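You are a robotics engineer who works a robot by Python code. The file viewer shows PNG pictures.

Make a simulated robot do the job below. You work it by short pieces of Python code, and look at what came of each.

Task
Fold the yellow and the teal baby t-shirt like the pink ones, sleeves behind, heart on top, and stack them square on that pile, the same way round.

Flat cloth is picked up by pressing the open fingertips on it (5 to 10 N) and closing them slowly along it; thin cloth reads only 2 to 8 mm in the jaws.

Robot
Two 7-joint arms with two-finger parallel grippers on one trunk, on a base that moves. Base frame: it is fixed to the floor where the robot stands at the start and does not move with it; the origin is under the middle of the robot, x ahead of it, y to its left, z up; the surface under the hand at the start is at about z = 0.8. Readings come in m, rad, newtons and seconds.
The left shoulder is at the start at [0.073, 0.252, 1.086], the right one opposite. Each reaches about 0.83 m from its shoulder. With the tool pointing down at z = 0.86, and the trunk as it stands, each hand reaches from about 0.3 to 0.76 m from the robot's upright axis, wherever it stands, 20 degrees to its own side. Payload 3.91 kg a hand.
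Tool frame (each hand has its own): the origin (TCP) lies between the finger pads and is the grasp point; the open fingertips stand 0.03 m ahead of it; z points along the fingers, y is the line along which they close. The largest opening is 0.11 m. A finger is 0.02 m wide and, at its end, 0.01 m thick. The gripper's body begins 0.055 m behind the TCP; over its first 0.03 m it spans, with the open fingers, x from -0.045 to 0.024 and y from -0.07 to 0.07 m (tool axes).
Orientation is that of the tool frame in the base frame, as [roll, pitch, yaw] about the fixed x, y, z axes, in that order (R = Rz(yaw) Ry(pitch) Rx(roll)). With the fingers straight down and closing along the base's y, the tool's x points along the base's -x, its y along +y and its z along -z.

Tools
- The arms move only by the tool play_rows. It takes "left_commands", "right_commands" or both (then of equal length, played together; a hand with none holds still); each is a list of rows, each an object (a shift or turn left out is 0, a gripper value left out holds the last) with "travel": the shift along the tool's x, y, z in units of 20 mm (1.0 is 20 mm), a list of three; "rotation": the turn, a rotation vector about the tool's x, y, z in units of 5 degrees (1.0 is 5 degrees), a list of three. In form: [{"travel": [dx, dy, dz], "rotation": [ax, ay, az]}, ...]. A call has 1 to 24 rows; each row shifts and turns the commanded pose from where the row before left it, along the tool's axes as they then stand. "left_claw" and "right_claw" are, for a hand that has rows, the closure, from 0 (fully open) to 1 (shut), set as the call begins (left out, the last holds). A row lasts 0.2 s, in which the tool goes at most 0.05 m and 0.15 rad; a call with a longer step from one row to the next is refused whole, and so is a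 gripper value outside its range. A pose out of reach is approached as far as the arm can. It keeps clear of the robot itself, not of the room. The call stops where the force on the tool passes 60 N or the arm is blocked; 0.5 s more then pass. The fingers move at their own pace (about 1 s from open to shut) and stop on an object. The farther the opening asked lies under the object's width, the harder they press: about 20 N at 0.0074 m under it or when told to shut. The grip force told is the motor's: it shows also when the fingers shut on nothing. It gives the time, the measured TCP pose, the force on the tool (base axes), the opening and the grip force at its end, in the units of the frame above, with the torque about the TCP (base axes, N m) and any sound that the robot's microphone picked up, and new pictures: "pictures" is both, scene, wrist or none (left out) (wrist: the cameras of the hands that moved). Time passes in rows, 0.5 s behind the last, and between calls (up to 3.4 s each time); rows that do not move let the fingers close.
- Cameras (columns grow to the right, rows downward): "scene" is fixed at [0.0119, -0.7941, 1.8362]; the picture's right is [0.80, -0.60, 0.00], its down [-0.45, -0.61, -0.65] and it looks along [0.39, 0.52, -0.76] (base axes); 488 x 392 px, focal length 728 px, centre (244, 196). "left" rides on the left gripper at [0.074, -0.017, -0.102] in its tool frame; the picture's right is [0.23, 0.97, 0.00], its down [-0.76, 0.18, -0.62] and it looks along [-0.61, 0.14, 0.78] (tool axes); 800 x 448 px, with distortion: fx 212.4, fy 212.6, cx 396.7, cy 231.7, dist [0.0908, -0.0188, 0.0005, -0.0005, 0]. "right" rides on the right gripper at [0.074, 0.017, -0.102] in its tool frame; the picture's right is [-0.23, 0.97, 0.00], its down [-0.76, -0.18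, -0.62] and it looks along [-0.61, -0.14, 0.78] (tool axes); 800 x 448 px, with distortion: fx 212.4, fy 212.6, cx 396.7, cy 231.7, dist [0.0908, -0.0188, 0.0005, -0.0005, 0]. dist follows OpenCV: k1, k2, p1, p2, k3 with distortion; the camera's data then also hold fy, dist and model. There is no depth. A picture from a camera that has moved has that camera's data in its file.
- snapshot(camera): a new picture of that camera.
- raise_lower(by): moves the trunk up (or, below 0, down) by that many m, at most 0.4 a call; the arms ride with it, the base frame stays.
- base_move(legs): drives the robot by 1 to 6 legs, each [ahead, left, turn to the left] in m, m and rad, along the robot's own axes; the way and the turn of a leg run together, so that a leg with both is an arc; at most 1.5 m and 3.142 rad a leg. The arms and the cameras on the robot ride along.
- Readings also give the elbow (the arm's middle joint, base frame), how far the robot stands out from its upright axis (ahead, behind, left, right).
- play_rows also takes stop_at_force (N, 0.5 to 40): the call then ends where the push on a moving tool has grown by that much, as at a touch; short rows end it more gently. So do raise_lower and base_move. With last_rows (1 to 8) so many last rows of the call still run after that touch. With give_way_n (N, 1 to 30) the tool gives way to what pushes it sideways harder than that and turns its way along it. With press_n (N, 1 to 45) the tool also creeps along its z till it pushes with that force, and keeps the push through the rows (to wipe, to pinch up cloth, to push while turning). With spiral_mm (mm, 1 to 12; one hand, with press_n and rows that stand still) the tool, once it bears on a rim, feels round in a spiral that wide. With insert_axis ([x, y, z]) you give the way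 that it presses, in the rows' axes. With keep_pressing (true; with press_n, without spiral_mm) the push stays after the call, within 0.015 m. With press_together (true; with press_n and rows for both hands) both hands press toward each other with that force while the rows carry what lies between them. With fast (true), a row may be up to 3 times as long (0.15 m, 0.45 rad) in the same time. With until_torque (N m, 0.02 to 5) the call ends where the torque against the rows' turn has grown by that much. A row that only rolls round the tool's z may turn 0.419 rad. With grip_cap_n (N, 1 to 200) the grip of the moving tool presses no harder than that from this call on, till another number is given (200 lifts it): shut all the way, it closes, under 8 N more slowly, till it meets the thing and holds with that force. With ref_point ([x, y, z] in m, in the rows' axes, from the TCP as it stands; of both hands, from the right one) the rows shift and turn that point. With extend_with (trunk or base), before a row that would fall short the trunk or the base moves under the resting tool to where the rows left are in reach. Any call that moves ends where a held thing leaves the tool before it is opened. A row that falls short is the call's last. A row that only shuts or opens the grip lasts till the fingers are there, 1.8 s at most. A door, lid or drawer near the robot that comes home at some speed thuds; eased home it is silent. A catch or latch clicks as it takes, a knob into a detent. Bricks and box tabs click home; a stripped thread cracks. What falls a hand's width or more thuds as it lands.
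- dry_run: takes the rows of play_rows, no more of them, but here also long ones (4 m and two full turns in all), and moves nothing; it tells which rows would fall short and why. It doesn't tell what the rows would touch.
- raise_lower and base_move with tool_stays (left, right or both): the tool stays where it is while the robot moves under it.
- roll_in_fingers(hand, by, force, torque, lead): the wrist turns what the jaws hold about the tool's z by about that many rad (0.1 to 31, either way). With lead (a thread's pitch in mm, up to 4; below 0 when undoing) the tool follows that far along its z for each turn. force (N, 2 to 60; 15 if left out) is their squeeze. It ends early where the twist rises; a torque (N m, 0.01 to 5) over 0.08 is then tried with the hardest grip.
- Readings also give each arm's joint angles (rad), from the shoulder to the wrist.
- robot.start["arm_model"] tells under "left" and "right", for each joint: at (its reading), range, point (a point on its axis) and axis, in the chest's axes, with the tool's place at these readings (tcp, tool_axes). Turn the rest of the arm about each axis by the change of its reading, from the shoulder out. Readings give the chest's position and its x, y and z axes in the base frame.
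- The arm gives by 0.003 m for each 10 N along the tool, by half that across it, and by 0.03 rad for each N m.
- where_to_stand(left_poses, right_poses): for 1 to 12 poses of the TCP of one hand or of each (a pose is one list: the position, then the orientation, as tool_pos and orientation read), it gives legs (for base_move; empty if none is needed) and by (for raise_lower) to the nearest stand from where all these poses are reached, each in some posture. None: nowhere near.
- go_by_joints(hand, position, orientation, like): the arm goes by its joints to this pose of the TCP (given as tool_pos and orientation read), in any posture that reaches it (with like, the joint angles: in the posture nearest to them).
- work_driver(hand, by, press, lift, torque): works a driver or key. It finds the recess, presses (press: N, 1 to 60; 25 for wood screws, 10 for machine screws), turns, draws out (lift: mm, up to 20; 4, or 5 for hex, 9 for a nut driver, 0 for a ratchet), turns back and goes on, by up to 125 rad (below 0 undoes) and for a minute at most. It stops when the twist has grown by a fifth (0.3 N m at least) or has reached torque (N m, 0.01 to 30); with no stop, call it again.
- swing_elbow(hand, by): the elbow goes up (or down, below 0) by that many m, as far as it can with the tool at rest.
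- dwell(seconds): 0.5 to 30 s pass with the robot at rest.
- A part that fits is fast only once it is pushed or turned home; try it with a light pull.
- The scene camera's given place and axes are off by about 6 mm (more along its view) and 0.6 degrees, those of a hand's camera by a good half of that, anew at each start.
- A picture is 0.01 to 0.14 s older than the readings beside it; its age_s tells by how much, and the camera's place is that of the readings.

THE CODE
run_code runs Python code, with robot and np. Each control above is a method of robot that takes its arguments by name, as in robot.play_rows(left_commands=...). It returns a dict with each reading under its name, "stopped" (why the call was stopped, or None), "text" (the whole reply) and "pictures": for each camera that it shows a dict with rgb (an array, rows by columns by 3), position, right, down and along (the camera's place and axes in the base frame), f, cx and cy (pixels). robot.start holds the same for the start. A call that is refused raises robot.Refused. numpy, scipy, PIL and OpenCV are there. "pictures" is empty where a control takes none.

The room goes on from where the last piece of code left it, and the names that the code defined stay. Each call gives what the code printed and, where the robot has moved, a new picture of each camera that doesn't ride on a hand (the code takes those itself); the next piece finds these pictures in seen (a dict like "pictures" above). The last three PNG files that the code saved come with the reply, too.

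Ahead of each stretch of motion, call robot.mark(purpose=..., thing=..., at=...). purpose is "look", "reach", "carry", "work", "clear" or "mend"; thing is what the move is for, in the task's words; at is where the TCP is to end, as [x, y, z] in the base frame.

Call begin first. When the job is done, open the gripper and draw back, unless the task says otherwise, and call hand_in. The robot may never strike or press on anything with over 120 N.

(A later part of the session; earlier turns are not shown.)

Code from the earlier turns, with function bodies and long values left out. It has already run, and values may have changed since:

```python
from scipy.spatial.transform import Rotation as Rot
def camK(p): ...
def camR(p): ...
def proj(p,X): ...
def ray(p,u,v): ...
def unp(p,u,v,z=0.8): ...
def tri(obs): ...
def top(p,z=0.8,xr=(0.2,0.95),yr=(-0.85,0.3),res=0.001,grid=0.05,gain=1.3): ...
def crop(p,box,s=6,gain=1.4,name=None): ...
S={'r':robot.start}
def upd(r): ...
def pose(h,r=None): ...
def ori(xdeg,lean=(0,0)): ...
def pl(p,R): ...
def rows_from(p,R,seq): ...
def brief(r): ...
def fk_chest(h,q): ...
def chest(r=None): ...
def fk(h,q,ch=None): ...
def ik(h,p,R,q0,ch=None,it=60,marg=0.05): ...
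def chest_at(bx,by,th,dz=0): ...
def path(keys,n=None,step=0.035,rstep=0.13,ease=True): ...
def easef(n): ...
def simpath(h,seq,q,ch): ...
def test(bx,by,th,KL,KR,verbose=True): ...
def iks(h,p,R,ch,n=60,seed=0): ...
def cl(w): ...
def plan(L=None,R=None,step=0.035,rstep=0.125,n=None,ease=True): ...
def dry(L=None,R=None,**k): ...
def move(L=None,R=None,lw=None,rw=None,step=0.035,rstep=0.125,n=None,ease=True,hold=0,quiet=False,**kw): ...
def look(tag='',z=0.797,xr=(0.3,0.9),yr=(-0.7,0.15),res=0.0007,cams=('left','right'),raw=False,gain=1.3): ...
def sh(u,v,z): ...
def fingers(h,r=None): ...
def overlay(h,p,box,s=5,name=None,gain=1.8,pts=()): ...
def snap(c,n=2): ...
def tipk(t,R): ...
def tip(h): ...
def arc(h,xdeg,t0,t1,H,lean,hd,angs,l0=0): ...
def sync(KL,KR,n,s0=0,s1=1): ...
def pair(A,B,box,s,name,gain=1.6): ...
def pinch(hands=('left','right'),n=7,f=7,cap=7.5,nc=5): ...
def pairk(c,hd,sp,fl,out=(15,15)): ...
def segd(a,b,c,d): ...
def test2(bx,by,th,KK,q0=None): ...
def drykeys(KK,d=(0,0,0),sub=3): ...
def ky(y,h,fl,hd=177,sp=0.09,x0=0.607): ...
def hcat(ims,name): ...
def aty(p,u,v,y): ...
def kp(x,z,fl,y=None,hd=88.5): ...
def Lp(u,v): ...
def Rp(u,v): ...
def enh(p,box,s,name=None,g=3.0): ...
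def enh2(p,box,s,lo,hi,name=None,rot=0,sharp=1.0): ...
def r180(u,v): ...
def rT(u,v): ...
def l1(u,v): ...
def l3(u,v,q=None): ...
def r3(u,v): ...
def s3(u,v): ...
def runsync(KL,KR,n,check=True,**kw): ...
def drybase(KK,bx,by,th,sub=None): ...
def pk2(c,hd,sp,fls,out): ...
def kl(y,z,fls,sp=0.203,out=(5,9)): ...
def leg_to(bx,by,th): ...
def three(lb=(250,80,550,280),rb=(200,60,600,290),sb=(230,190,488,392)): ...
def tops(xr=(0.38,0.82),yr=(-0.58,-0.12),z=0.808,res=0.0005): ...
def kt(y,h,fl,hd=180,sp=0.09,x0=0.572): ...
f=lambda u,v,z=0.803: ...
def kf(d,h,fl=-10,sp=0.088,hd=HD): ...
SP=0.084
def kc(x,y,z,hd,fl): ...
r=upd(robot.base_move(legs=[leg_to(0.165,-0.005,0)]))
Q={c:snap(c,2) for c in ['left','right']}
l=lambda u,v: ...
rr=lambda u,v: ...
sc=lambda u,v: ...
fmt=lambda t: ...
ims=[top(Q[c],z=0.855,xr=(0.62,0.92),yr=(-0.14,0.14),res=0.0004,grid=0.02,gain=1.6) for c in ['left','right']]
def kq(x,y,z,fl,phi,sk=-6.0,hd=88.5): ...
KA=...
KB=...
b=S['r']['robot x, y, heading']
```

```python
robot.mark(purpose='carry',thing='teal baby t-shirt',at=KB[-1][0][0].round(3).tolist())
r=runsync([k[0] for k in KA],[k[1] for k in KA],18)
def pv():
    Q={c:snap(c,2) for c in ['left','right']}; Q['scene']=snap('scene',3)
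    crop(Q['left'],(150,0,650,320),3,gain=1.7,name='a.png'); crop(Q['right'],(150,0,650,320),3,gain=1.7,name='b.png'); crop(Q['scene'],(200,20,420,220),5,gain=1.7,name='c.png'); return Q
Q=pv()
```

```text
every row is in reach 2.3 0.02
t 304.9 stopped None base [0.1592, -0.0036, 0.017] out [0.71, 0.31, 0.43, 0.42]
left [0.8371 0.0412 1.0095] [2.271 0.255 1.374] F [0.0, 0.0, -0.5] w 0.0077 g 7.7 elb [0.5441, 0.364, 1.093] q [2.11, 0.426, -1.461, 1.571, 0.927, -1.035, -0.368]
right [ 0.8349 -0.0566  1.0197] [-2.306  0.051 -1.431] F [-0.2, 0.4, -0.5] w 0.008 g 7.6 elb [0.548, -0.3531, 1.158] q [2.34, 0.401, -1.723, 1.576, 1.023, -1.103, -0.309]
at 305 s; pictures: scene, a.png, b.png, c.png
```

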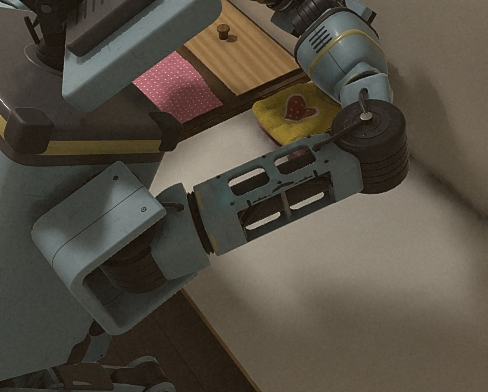

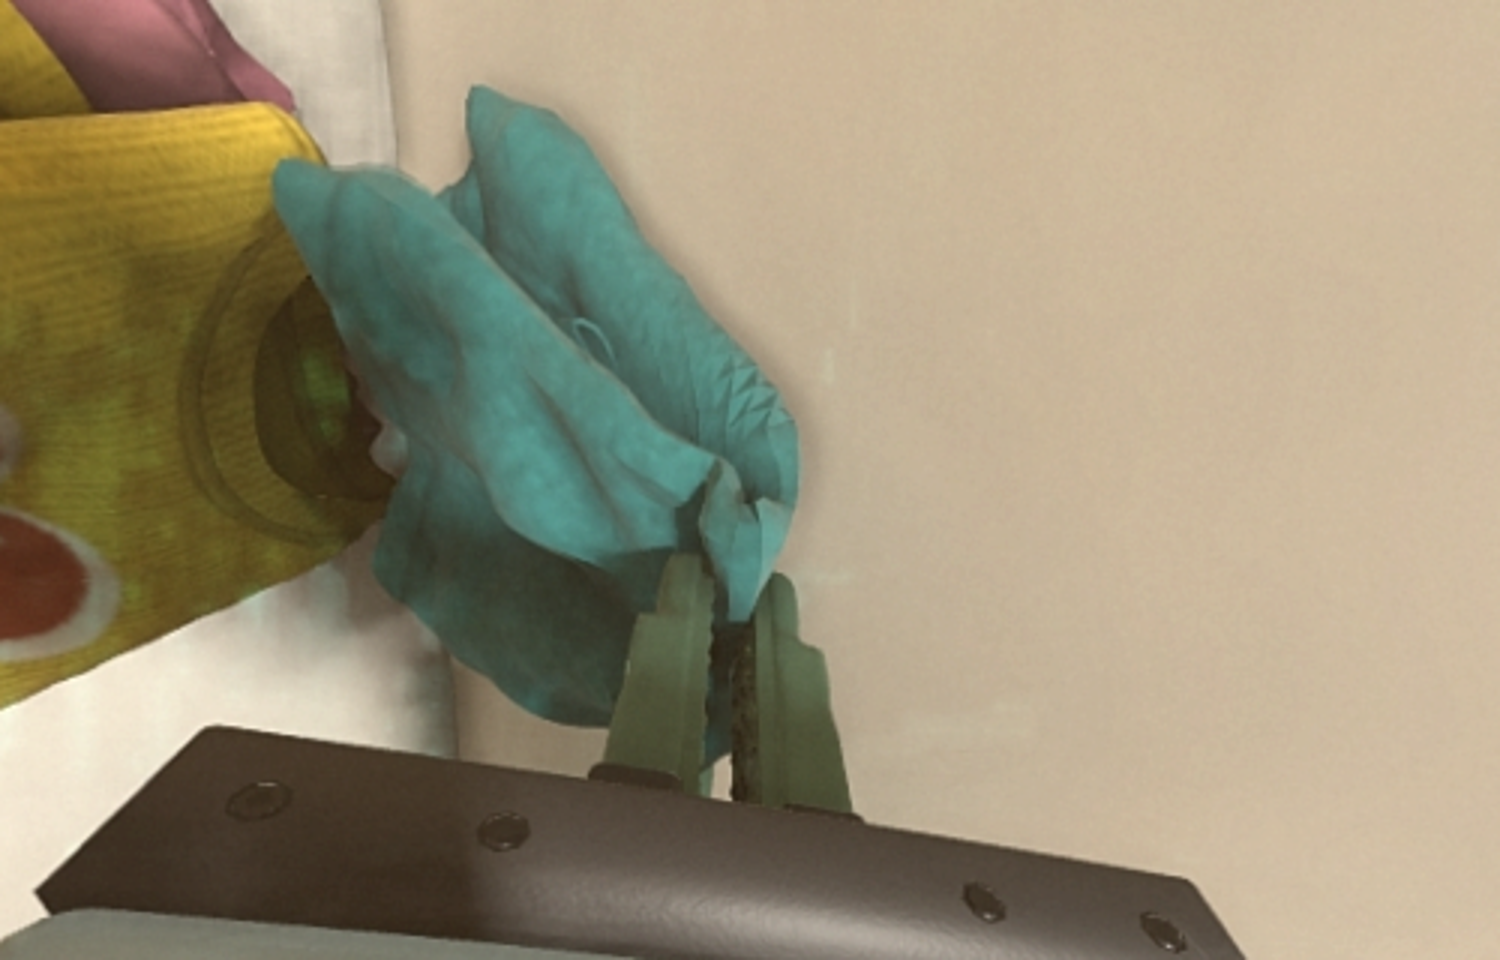

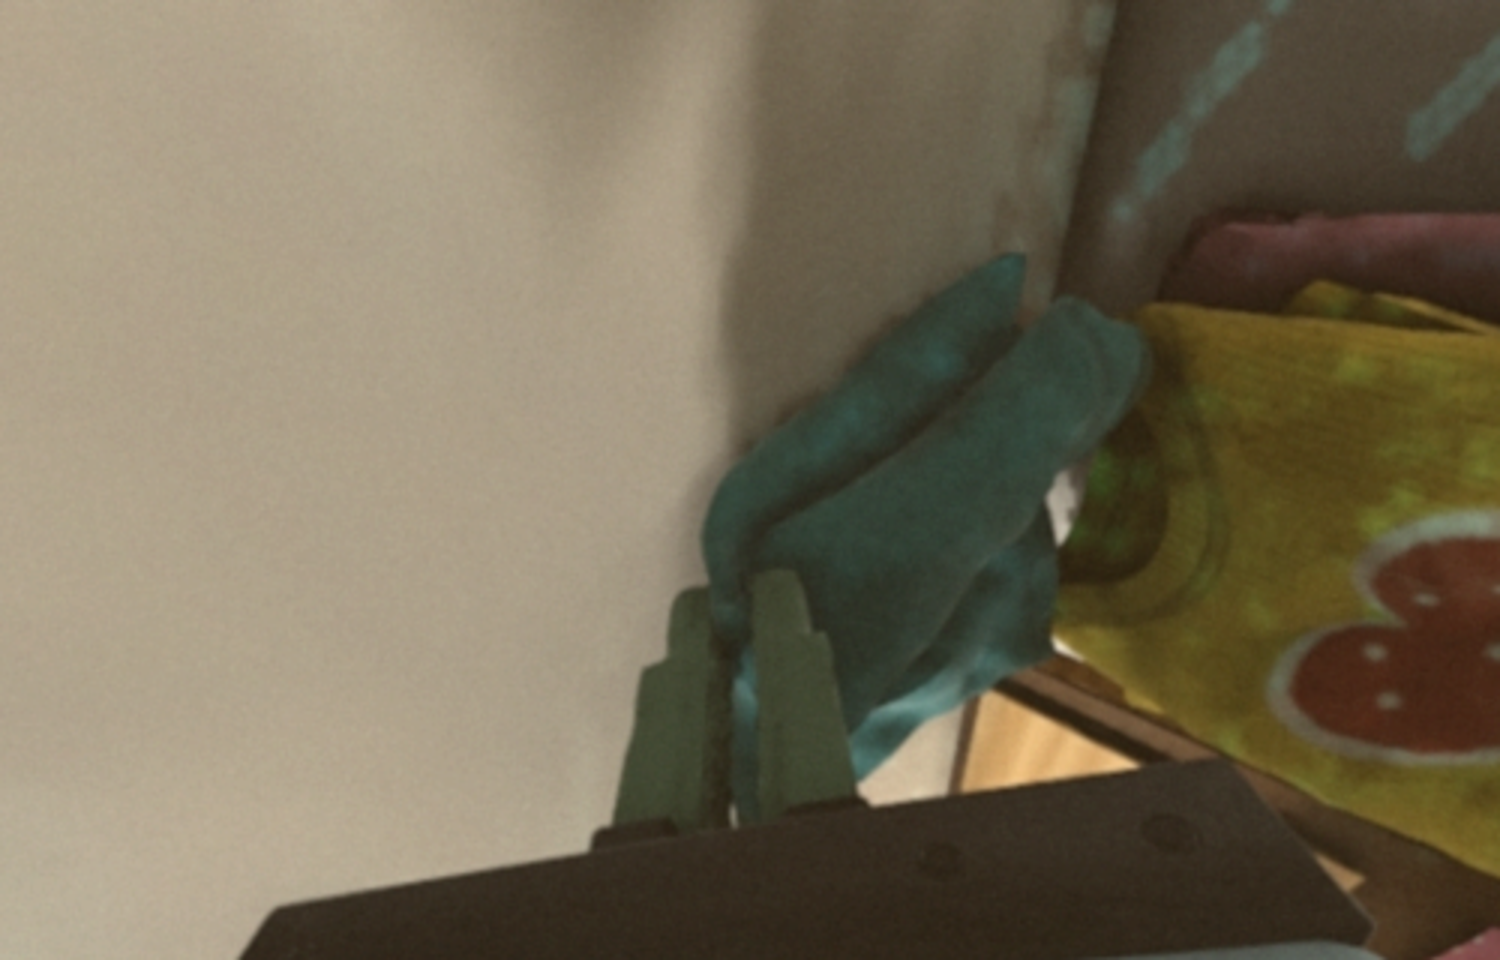

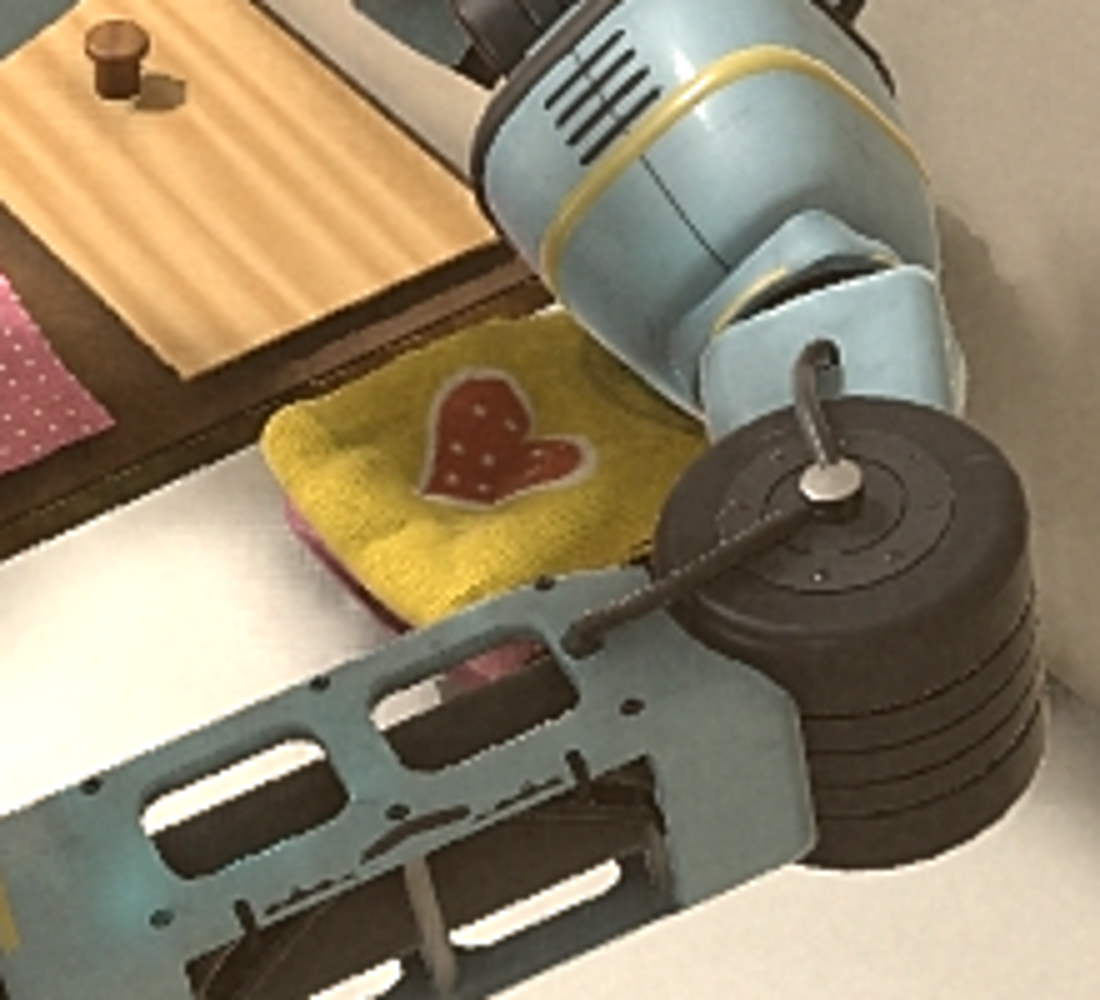

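```python
l=lambda u,v:(Q['left'],150+u/3-.5,v/3-.5); rr=lambda u,v:(Q['right'],150+u/3-.5,v/3-.5)
print('hem +y',fmt(tri([l(280,165),rr(1055,650)])))
print('hem -y',fmt(tri([l(376,570),rr(1147,355)])))
print('yellow heart notch',fmt(tri([rr(1410,625),(Q['scene'],200+528/5-.5,20+437/5-.5)])))
print('yellow neck front',fmt(tri([l(180,400),rr(1228,520)])))
for z in (0.84,0.86): print(z,'sh+y',unp(*l(477,87),z).round(3),'sh-y',unp(*rr(1020,255),z).round(3),'ysh+y',unp(*l(280,105),z).round(3),'ysh-y',unp(*rr(1140,305),z).round(3))
print(tip('left'),tip('right'))
```

```text
hem +y (array([0.836, 0.055, 0.862]), array([0.0006, 0.0006]))
hem -y (array([ 0.829, -0.063,  0.869]), array([0.001, 0.001]))
yellow heart notch (array([ 0.752, -0.005,  0.864]), array([0.0021, 0.0021]))
yellow neck front (array([ 0.802, -0.007,  0.843]), array([0.0003, 0.0003]))
0.84 sh+y [0.896 0.061 0.84 ] sh-y [ 0.886 -0.075  0.84 ] ysh+y [0.846 0.056 0.84 ] ysh-y [ 0.846 -0.064  0.84 ]
0.86 sh+y [0.884 0.069 0.86 ] sh-y [ 0.875 -0.082  0.86 ] ysh+y [0.839 0.064 0.86 ] ysh-y [ 0.839 -0.071  0.86 ]
[0.85864508 0.03193223 0.9907939 ] [ 0.85679082 -0.05248376  0.99960402]
at 305 s; pictures: none, as the robot has not moved
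```

```python
KB=[kq(0.852,-0.010,0.978,48,90),kq(0.822,-0.010,0.977,49,85),kq(0.785,-0.009,0.972,51,68),kq(0.75,-0.008,0.955,52,52)]
r=runsync([k[0] for k in KB],[k[1] for k in KB],10)
Q=pv()
```

```text
every row is in reach 1.2 0.019
t 307.9 stopped None base [0.1592, -0.0036, 0.017] out [0.6, 0.31, 0.47, 0.44]
left [0.7326 0.0443 0.9686] [2.203 0.22  1.295] F [0.1, -0.1, -0.6] w 0.0075 g 7.4 elb [0.5219, 0.41, 1.065] q [2.021, 0.578, -1.506, 2.035, 0.658, -1.15, -0.12]
right [ 0.7229 -0.0532  0.9768] [-2.235  0.053 -1.475] F [0.5, 0.4, 0.0] w 0.0078 g 8.4 elb [0.5429, -0.376, 1.1439] q [2.306, 0.473, -1.77, 2.054, 0.757, -1.353, 0.12]
at 309 s; pictures: scene, a.png, b.png, c.png
```

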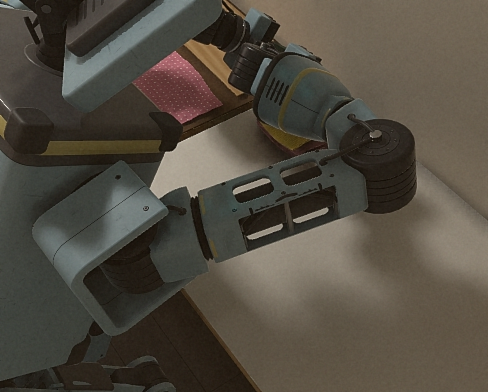

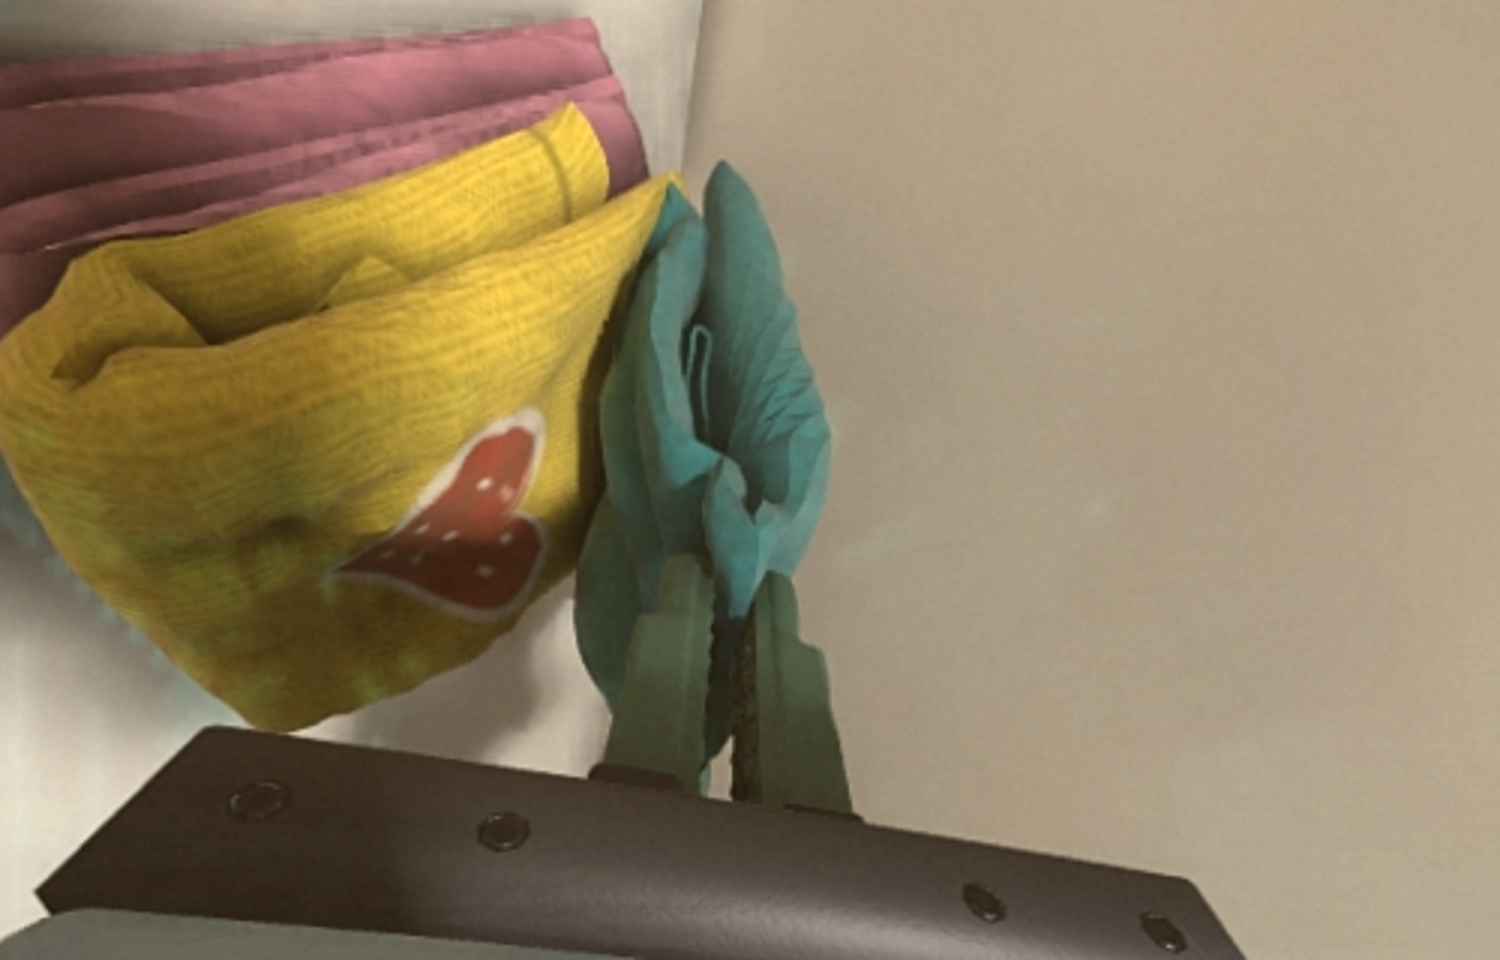

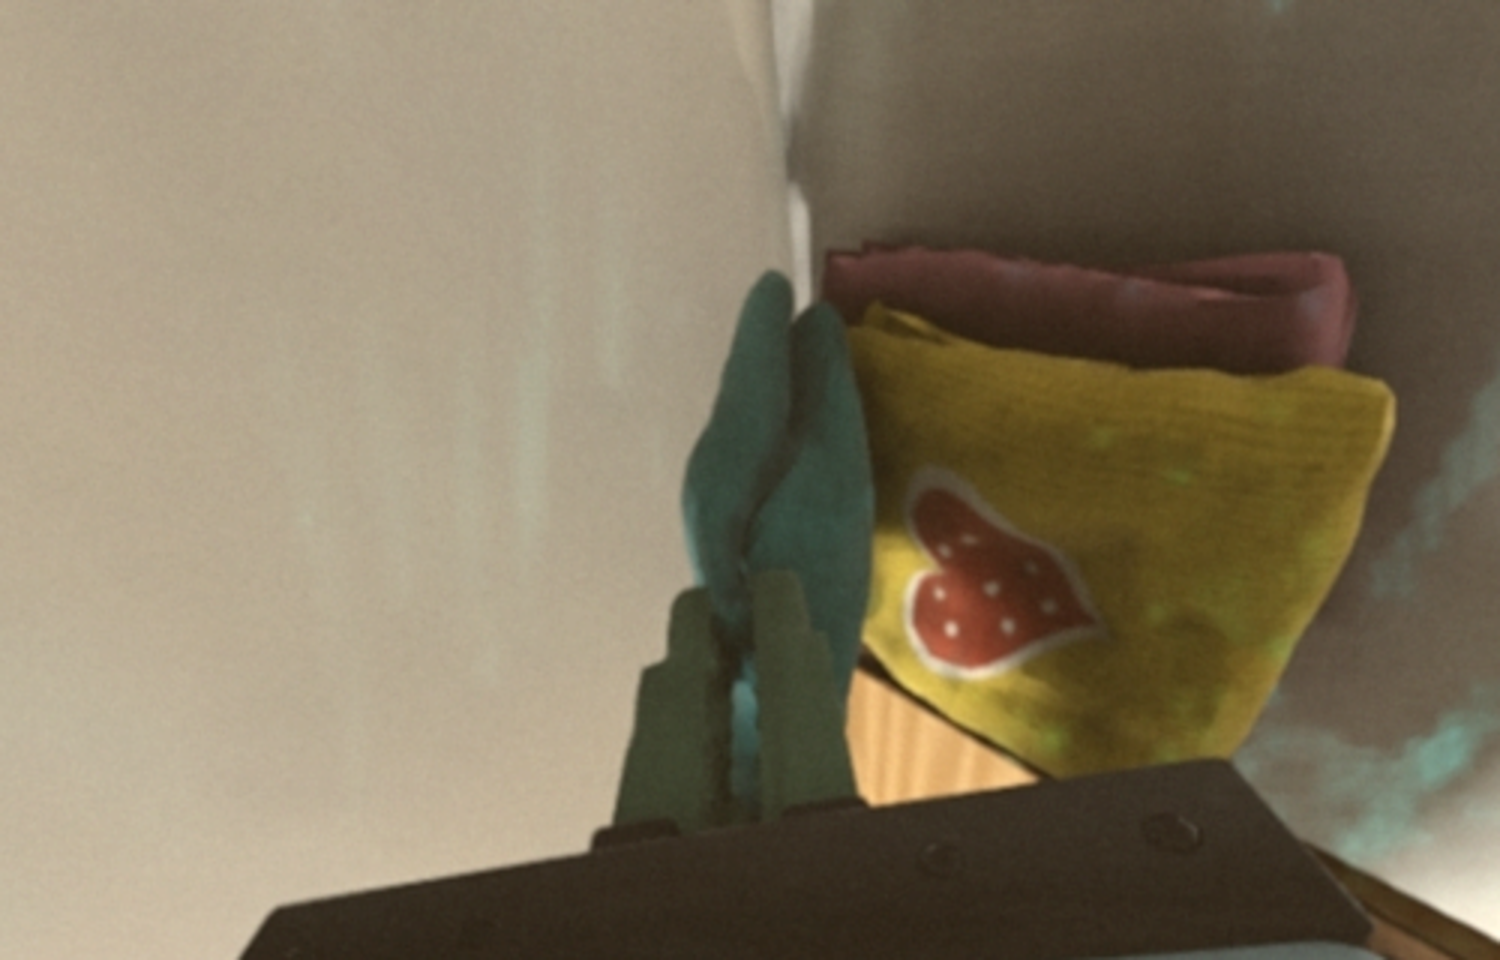

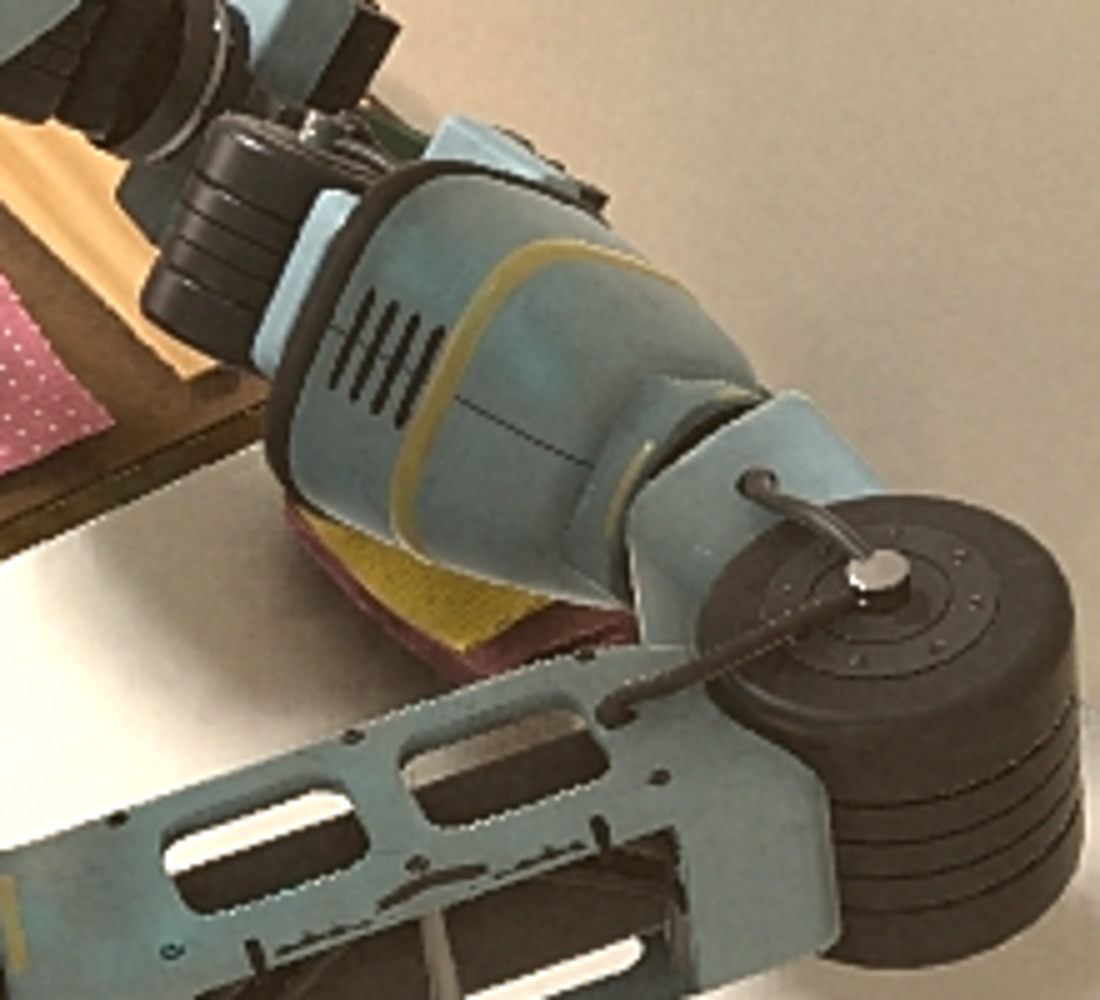

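```python
KC=[kq(0.722,-0.007,0.931,53,35),kq(0.703,-0.006,0.908,53,20),kq(0.693,-0.006,0.892,53,10)]
r=runsync([k[0] for k in KC],[k[1] for k in KC],8)
Q=pv()
```

```text
every row is in reach 1.1 0.017
t 314.2 stopped None base [0.1592, -0.0036, 0.017] out [0.55, 0.31, 0.48, 0.44]
left [0.676  0.046  0.9084] [2.197 0.157 1.26 ] F [0.2, -0.1, -0.5] w 0.0077 g 8.2 elb [0.5128, 0.4171, 1.031] q [1.916, 0.604, -1.604, 2.21, 0.44, -1.239, -0.028]
right [ 0.6643 -0.0503  0.91  ] [-2.199  0.119 -1.518] F [-0.1, 0.3, -0.1] w 0.0078 g 7.7 elb [0.551, -0.3682, 1.098] q [2.169, 0.445, -1.859, 2.229, 0.51, -1.508, 0.398]
at 315 s; pictures: scene, a.png, b.png, c.png
```

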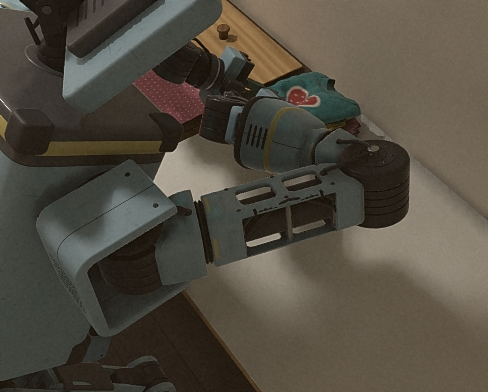

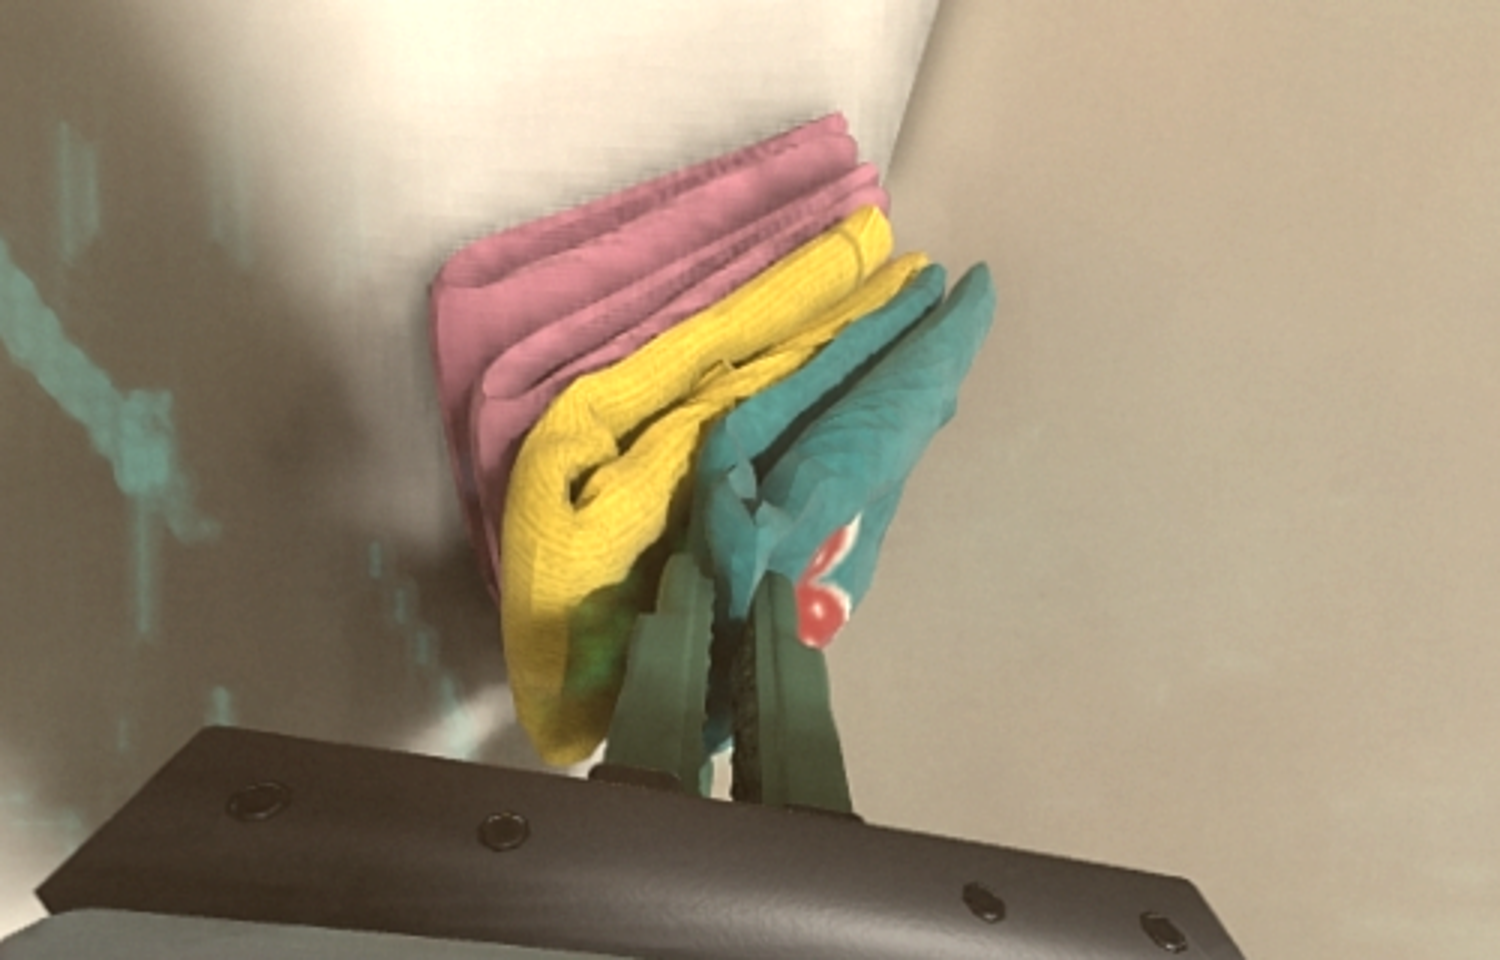

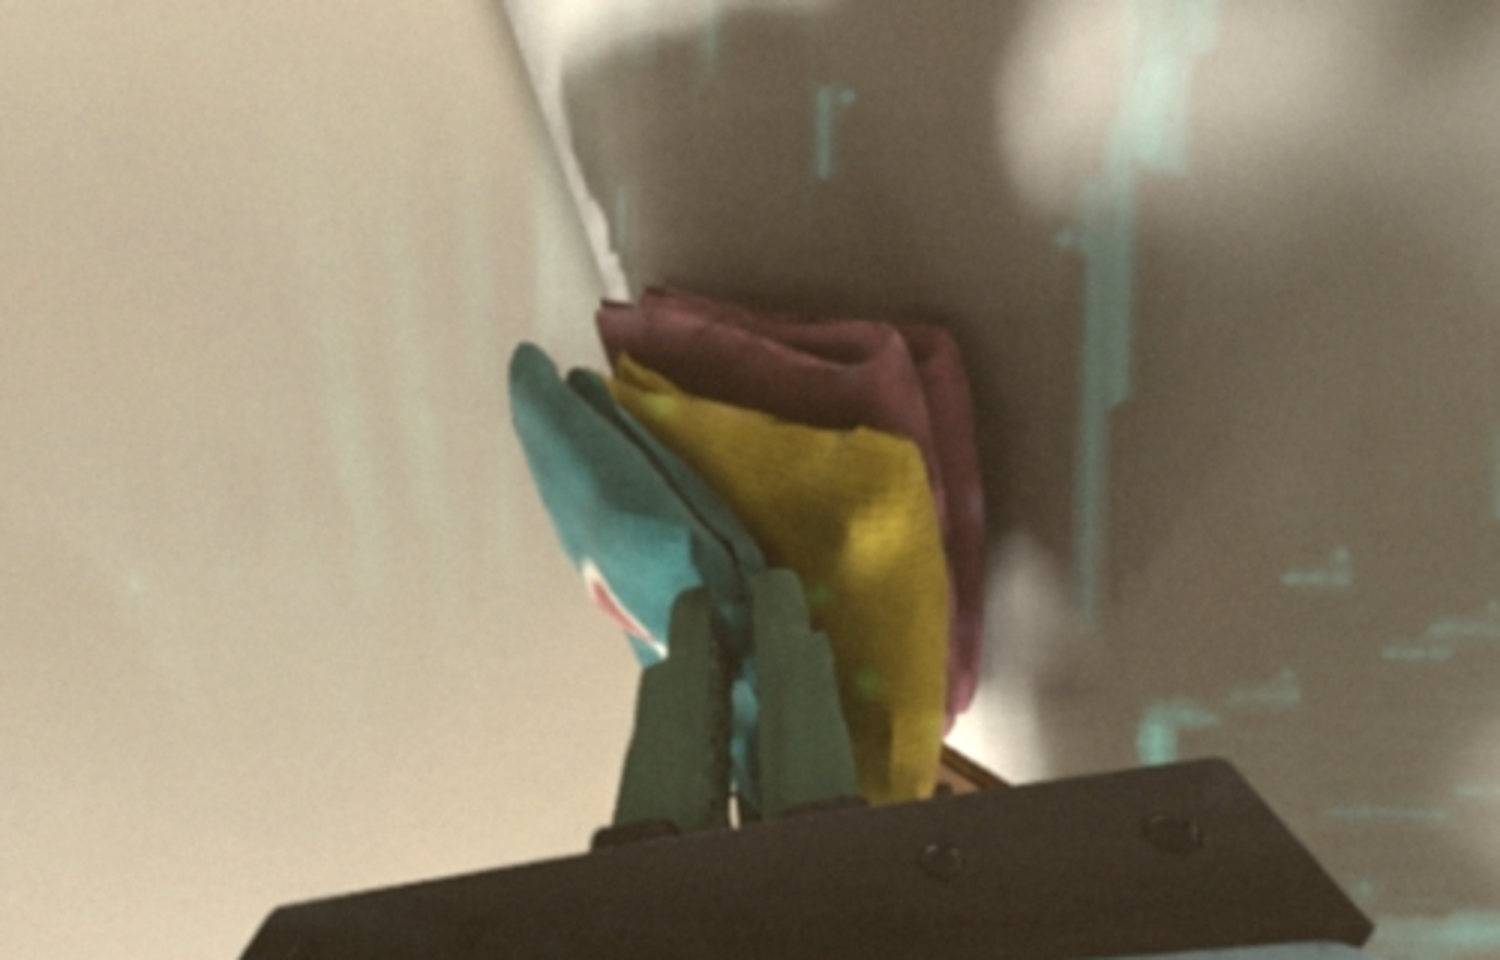

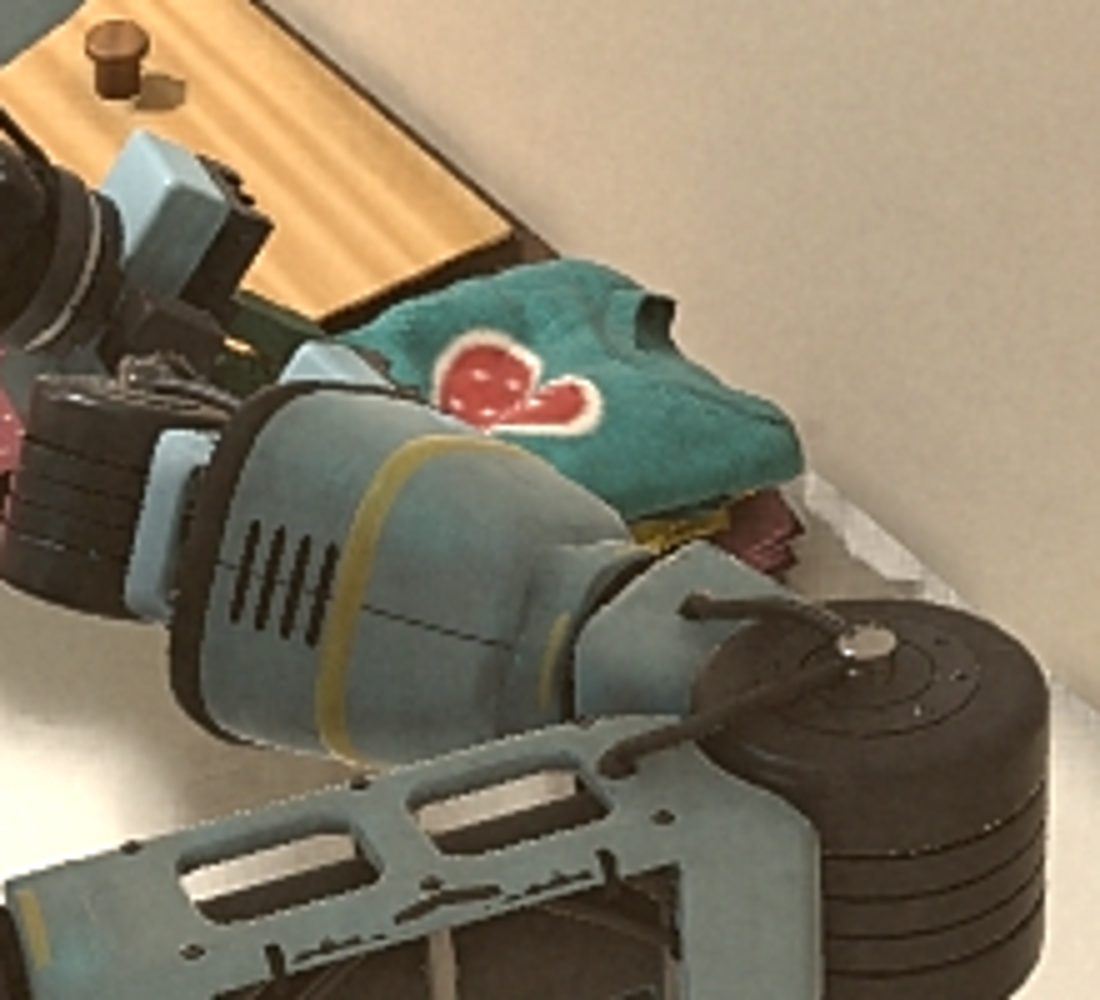

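```python
l=lambda u,v:(Q['left'],150+u/3-.5,v/3-.5); rr=lambda u,v:(Q['right'],150+u/3-.5,v/3-.5); sc=lambda u,v:(Q['scene'],200+u/5-.5,20+v/5-.5)
print('sh -y',fmt(tri([rr(522,345),sc(802,472)])))
for s in [(590,262),(620,275),(640,290)]: print('sh +y',s,fmt(tri([l(982,263),sc(*s)])))
print('heart notch',fmt(tri([l(815,580),sc(537,388)])))
print('pink sh -y',fmt(tri([rr(600,302),sc(803,530)])))
print('pink low -y',fmt(tri([rr(648,290),sc(797,565)])))
for z in (0.85,0.86,0.87): print(z,'teal sh+y',unp(*l(982,263),z).round(3),'teal hem+y',unp(*l(938,266),z).round(3),'teal hem-y',unp(*rr(575,370),z).round(3))
print(tip('left'),tip('right'))
top(Q['scene'],z=0.875,xr=(0.62,0.92),yr=(-0.14,0.14),res=0.0003,grid=0.02,gain=1.7).save('a.png')
```

```text
sh -y (array([ 0.82 , -0.09 ,  0.871]), array([0.0018, 0.0018]))
sh +y (590, 262) (array([0.84 , 0.059, 0.866]), array([0.001, 0.001]))
sh +y (620, 275) (array([0.852, 0.053, 0.86 ]), array([0.0031, 0.0031]))
sh +y (640, 290) (array([0.86 , 0.048, 0.855]), array([0.0058, 0.0058]))
heart notch (array([ 0.757, -0.005,  0.886]), array([0.0008, 0.0008]))
pink sh -y (array([ 0.827, -0.088,  0.835]), array([0.0021, 0.0021]))
pink low -y (array([ 0.831, -0.085,  0.812]), array([0.0033, 0.0033]))
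0.85 teal sh+y [0.89 0.04 0.85] teal hem+y [0.85  0.049 0.85 ] teal hem-y [ 0.844 -0.068  0.85 ]
0.86 teal sh+y [0.861 0.051 0.86 ] teal hem+y [0.825 0.06  0.86 ] teal hem-y [ 0.816 -0.076  0.86 ]
0.87 teal sh+y [0.832 0.063 0.87 ] teal hem+y [0.801 0.071 0.87 ] teal hem-y [ 0.788 -0.083  0.87 ]
[0.69830246 0.03594891 0.89103406] [ 0.68842826 -0.0469289   0.89249392]
at 315 s; pictures: a.png
```

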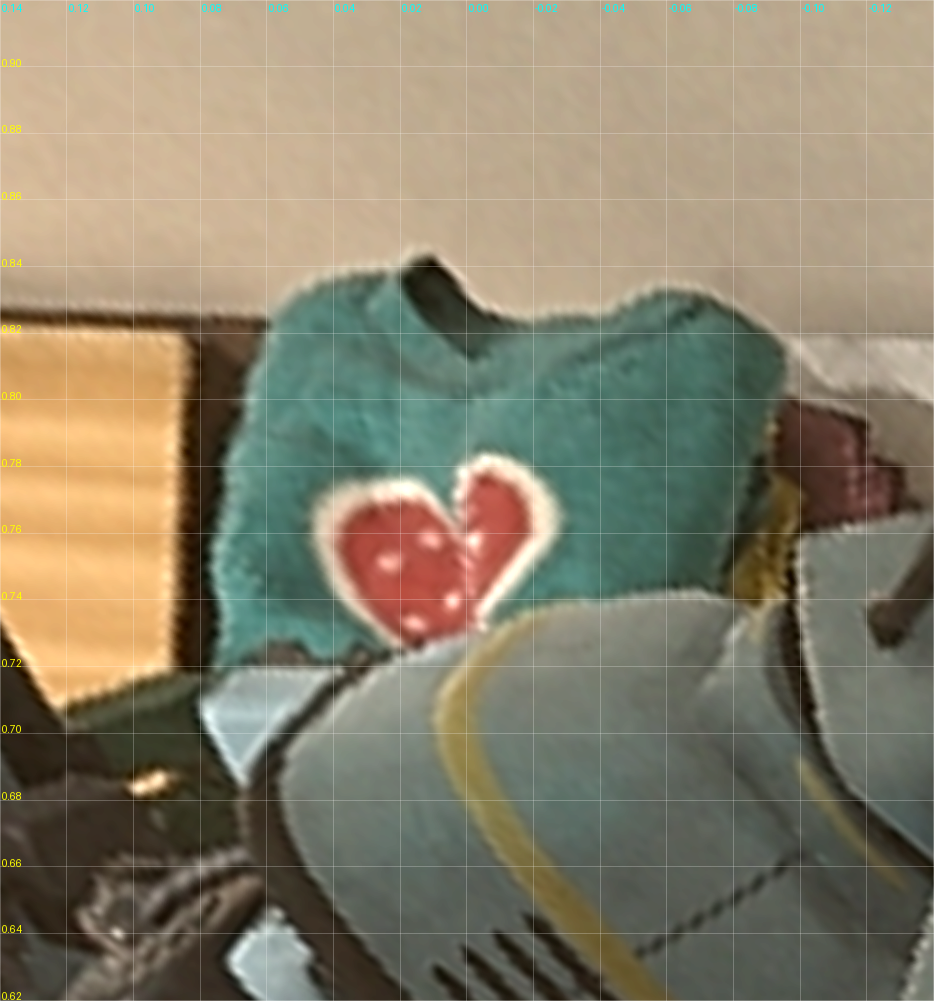

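```python
K=kq(0.6925,-0.0065,0.889,53,10,sk=0.0)
r=runsync([K[0]],[K[1]],4)
Q={c:snap(c,2) for c in ['left','right']}; Q['scene']=snap('scene',3)
top(Q['scene'],z=0.875,xr=(0.62,0.92),yr=(-0.14,0.14),res=0.0003,grid=0.02,gain=1.7).save('c.png')
crop(Q['left'],(250,20,550,280),4,gain=1.7,name='a.png'); crop(Q['right'],(250,20,550,280),4,gain=1.7,name='b.png')
```

```text
every row is in reach 2.0 0.002
t 315.8 stopped None base [0.1592, -0.0036, 0.017] out [0.54, 0.31, 0.46, 0.46]
left [0.6709 0.0425 0.9065] [2.197 0.129 1.361] F [0.3, -0.1, -0.4] w 0.0077 g 7.9 elb [0.5228, 0.3969, 1.026] q [1.906, 0.536, -1.606, 2.213, 0.408, -1.4, 0.044]
right [ 0.6672 -0.0544  0.9064] [-2.208  0.135 -1.422] F [0.2, 0.6, 0.4] w 0.0078 g 7.7 elb [0.543, -0.3901, 1.097] q [2.169, 0.515, -1.873, 2.246, 0.478, -1.375, 0.33]
at 316 s; pictures: scene, c.png, a.png, b.png
```

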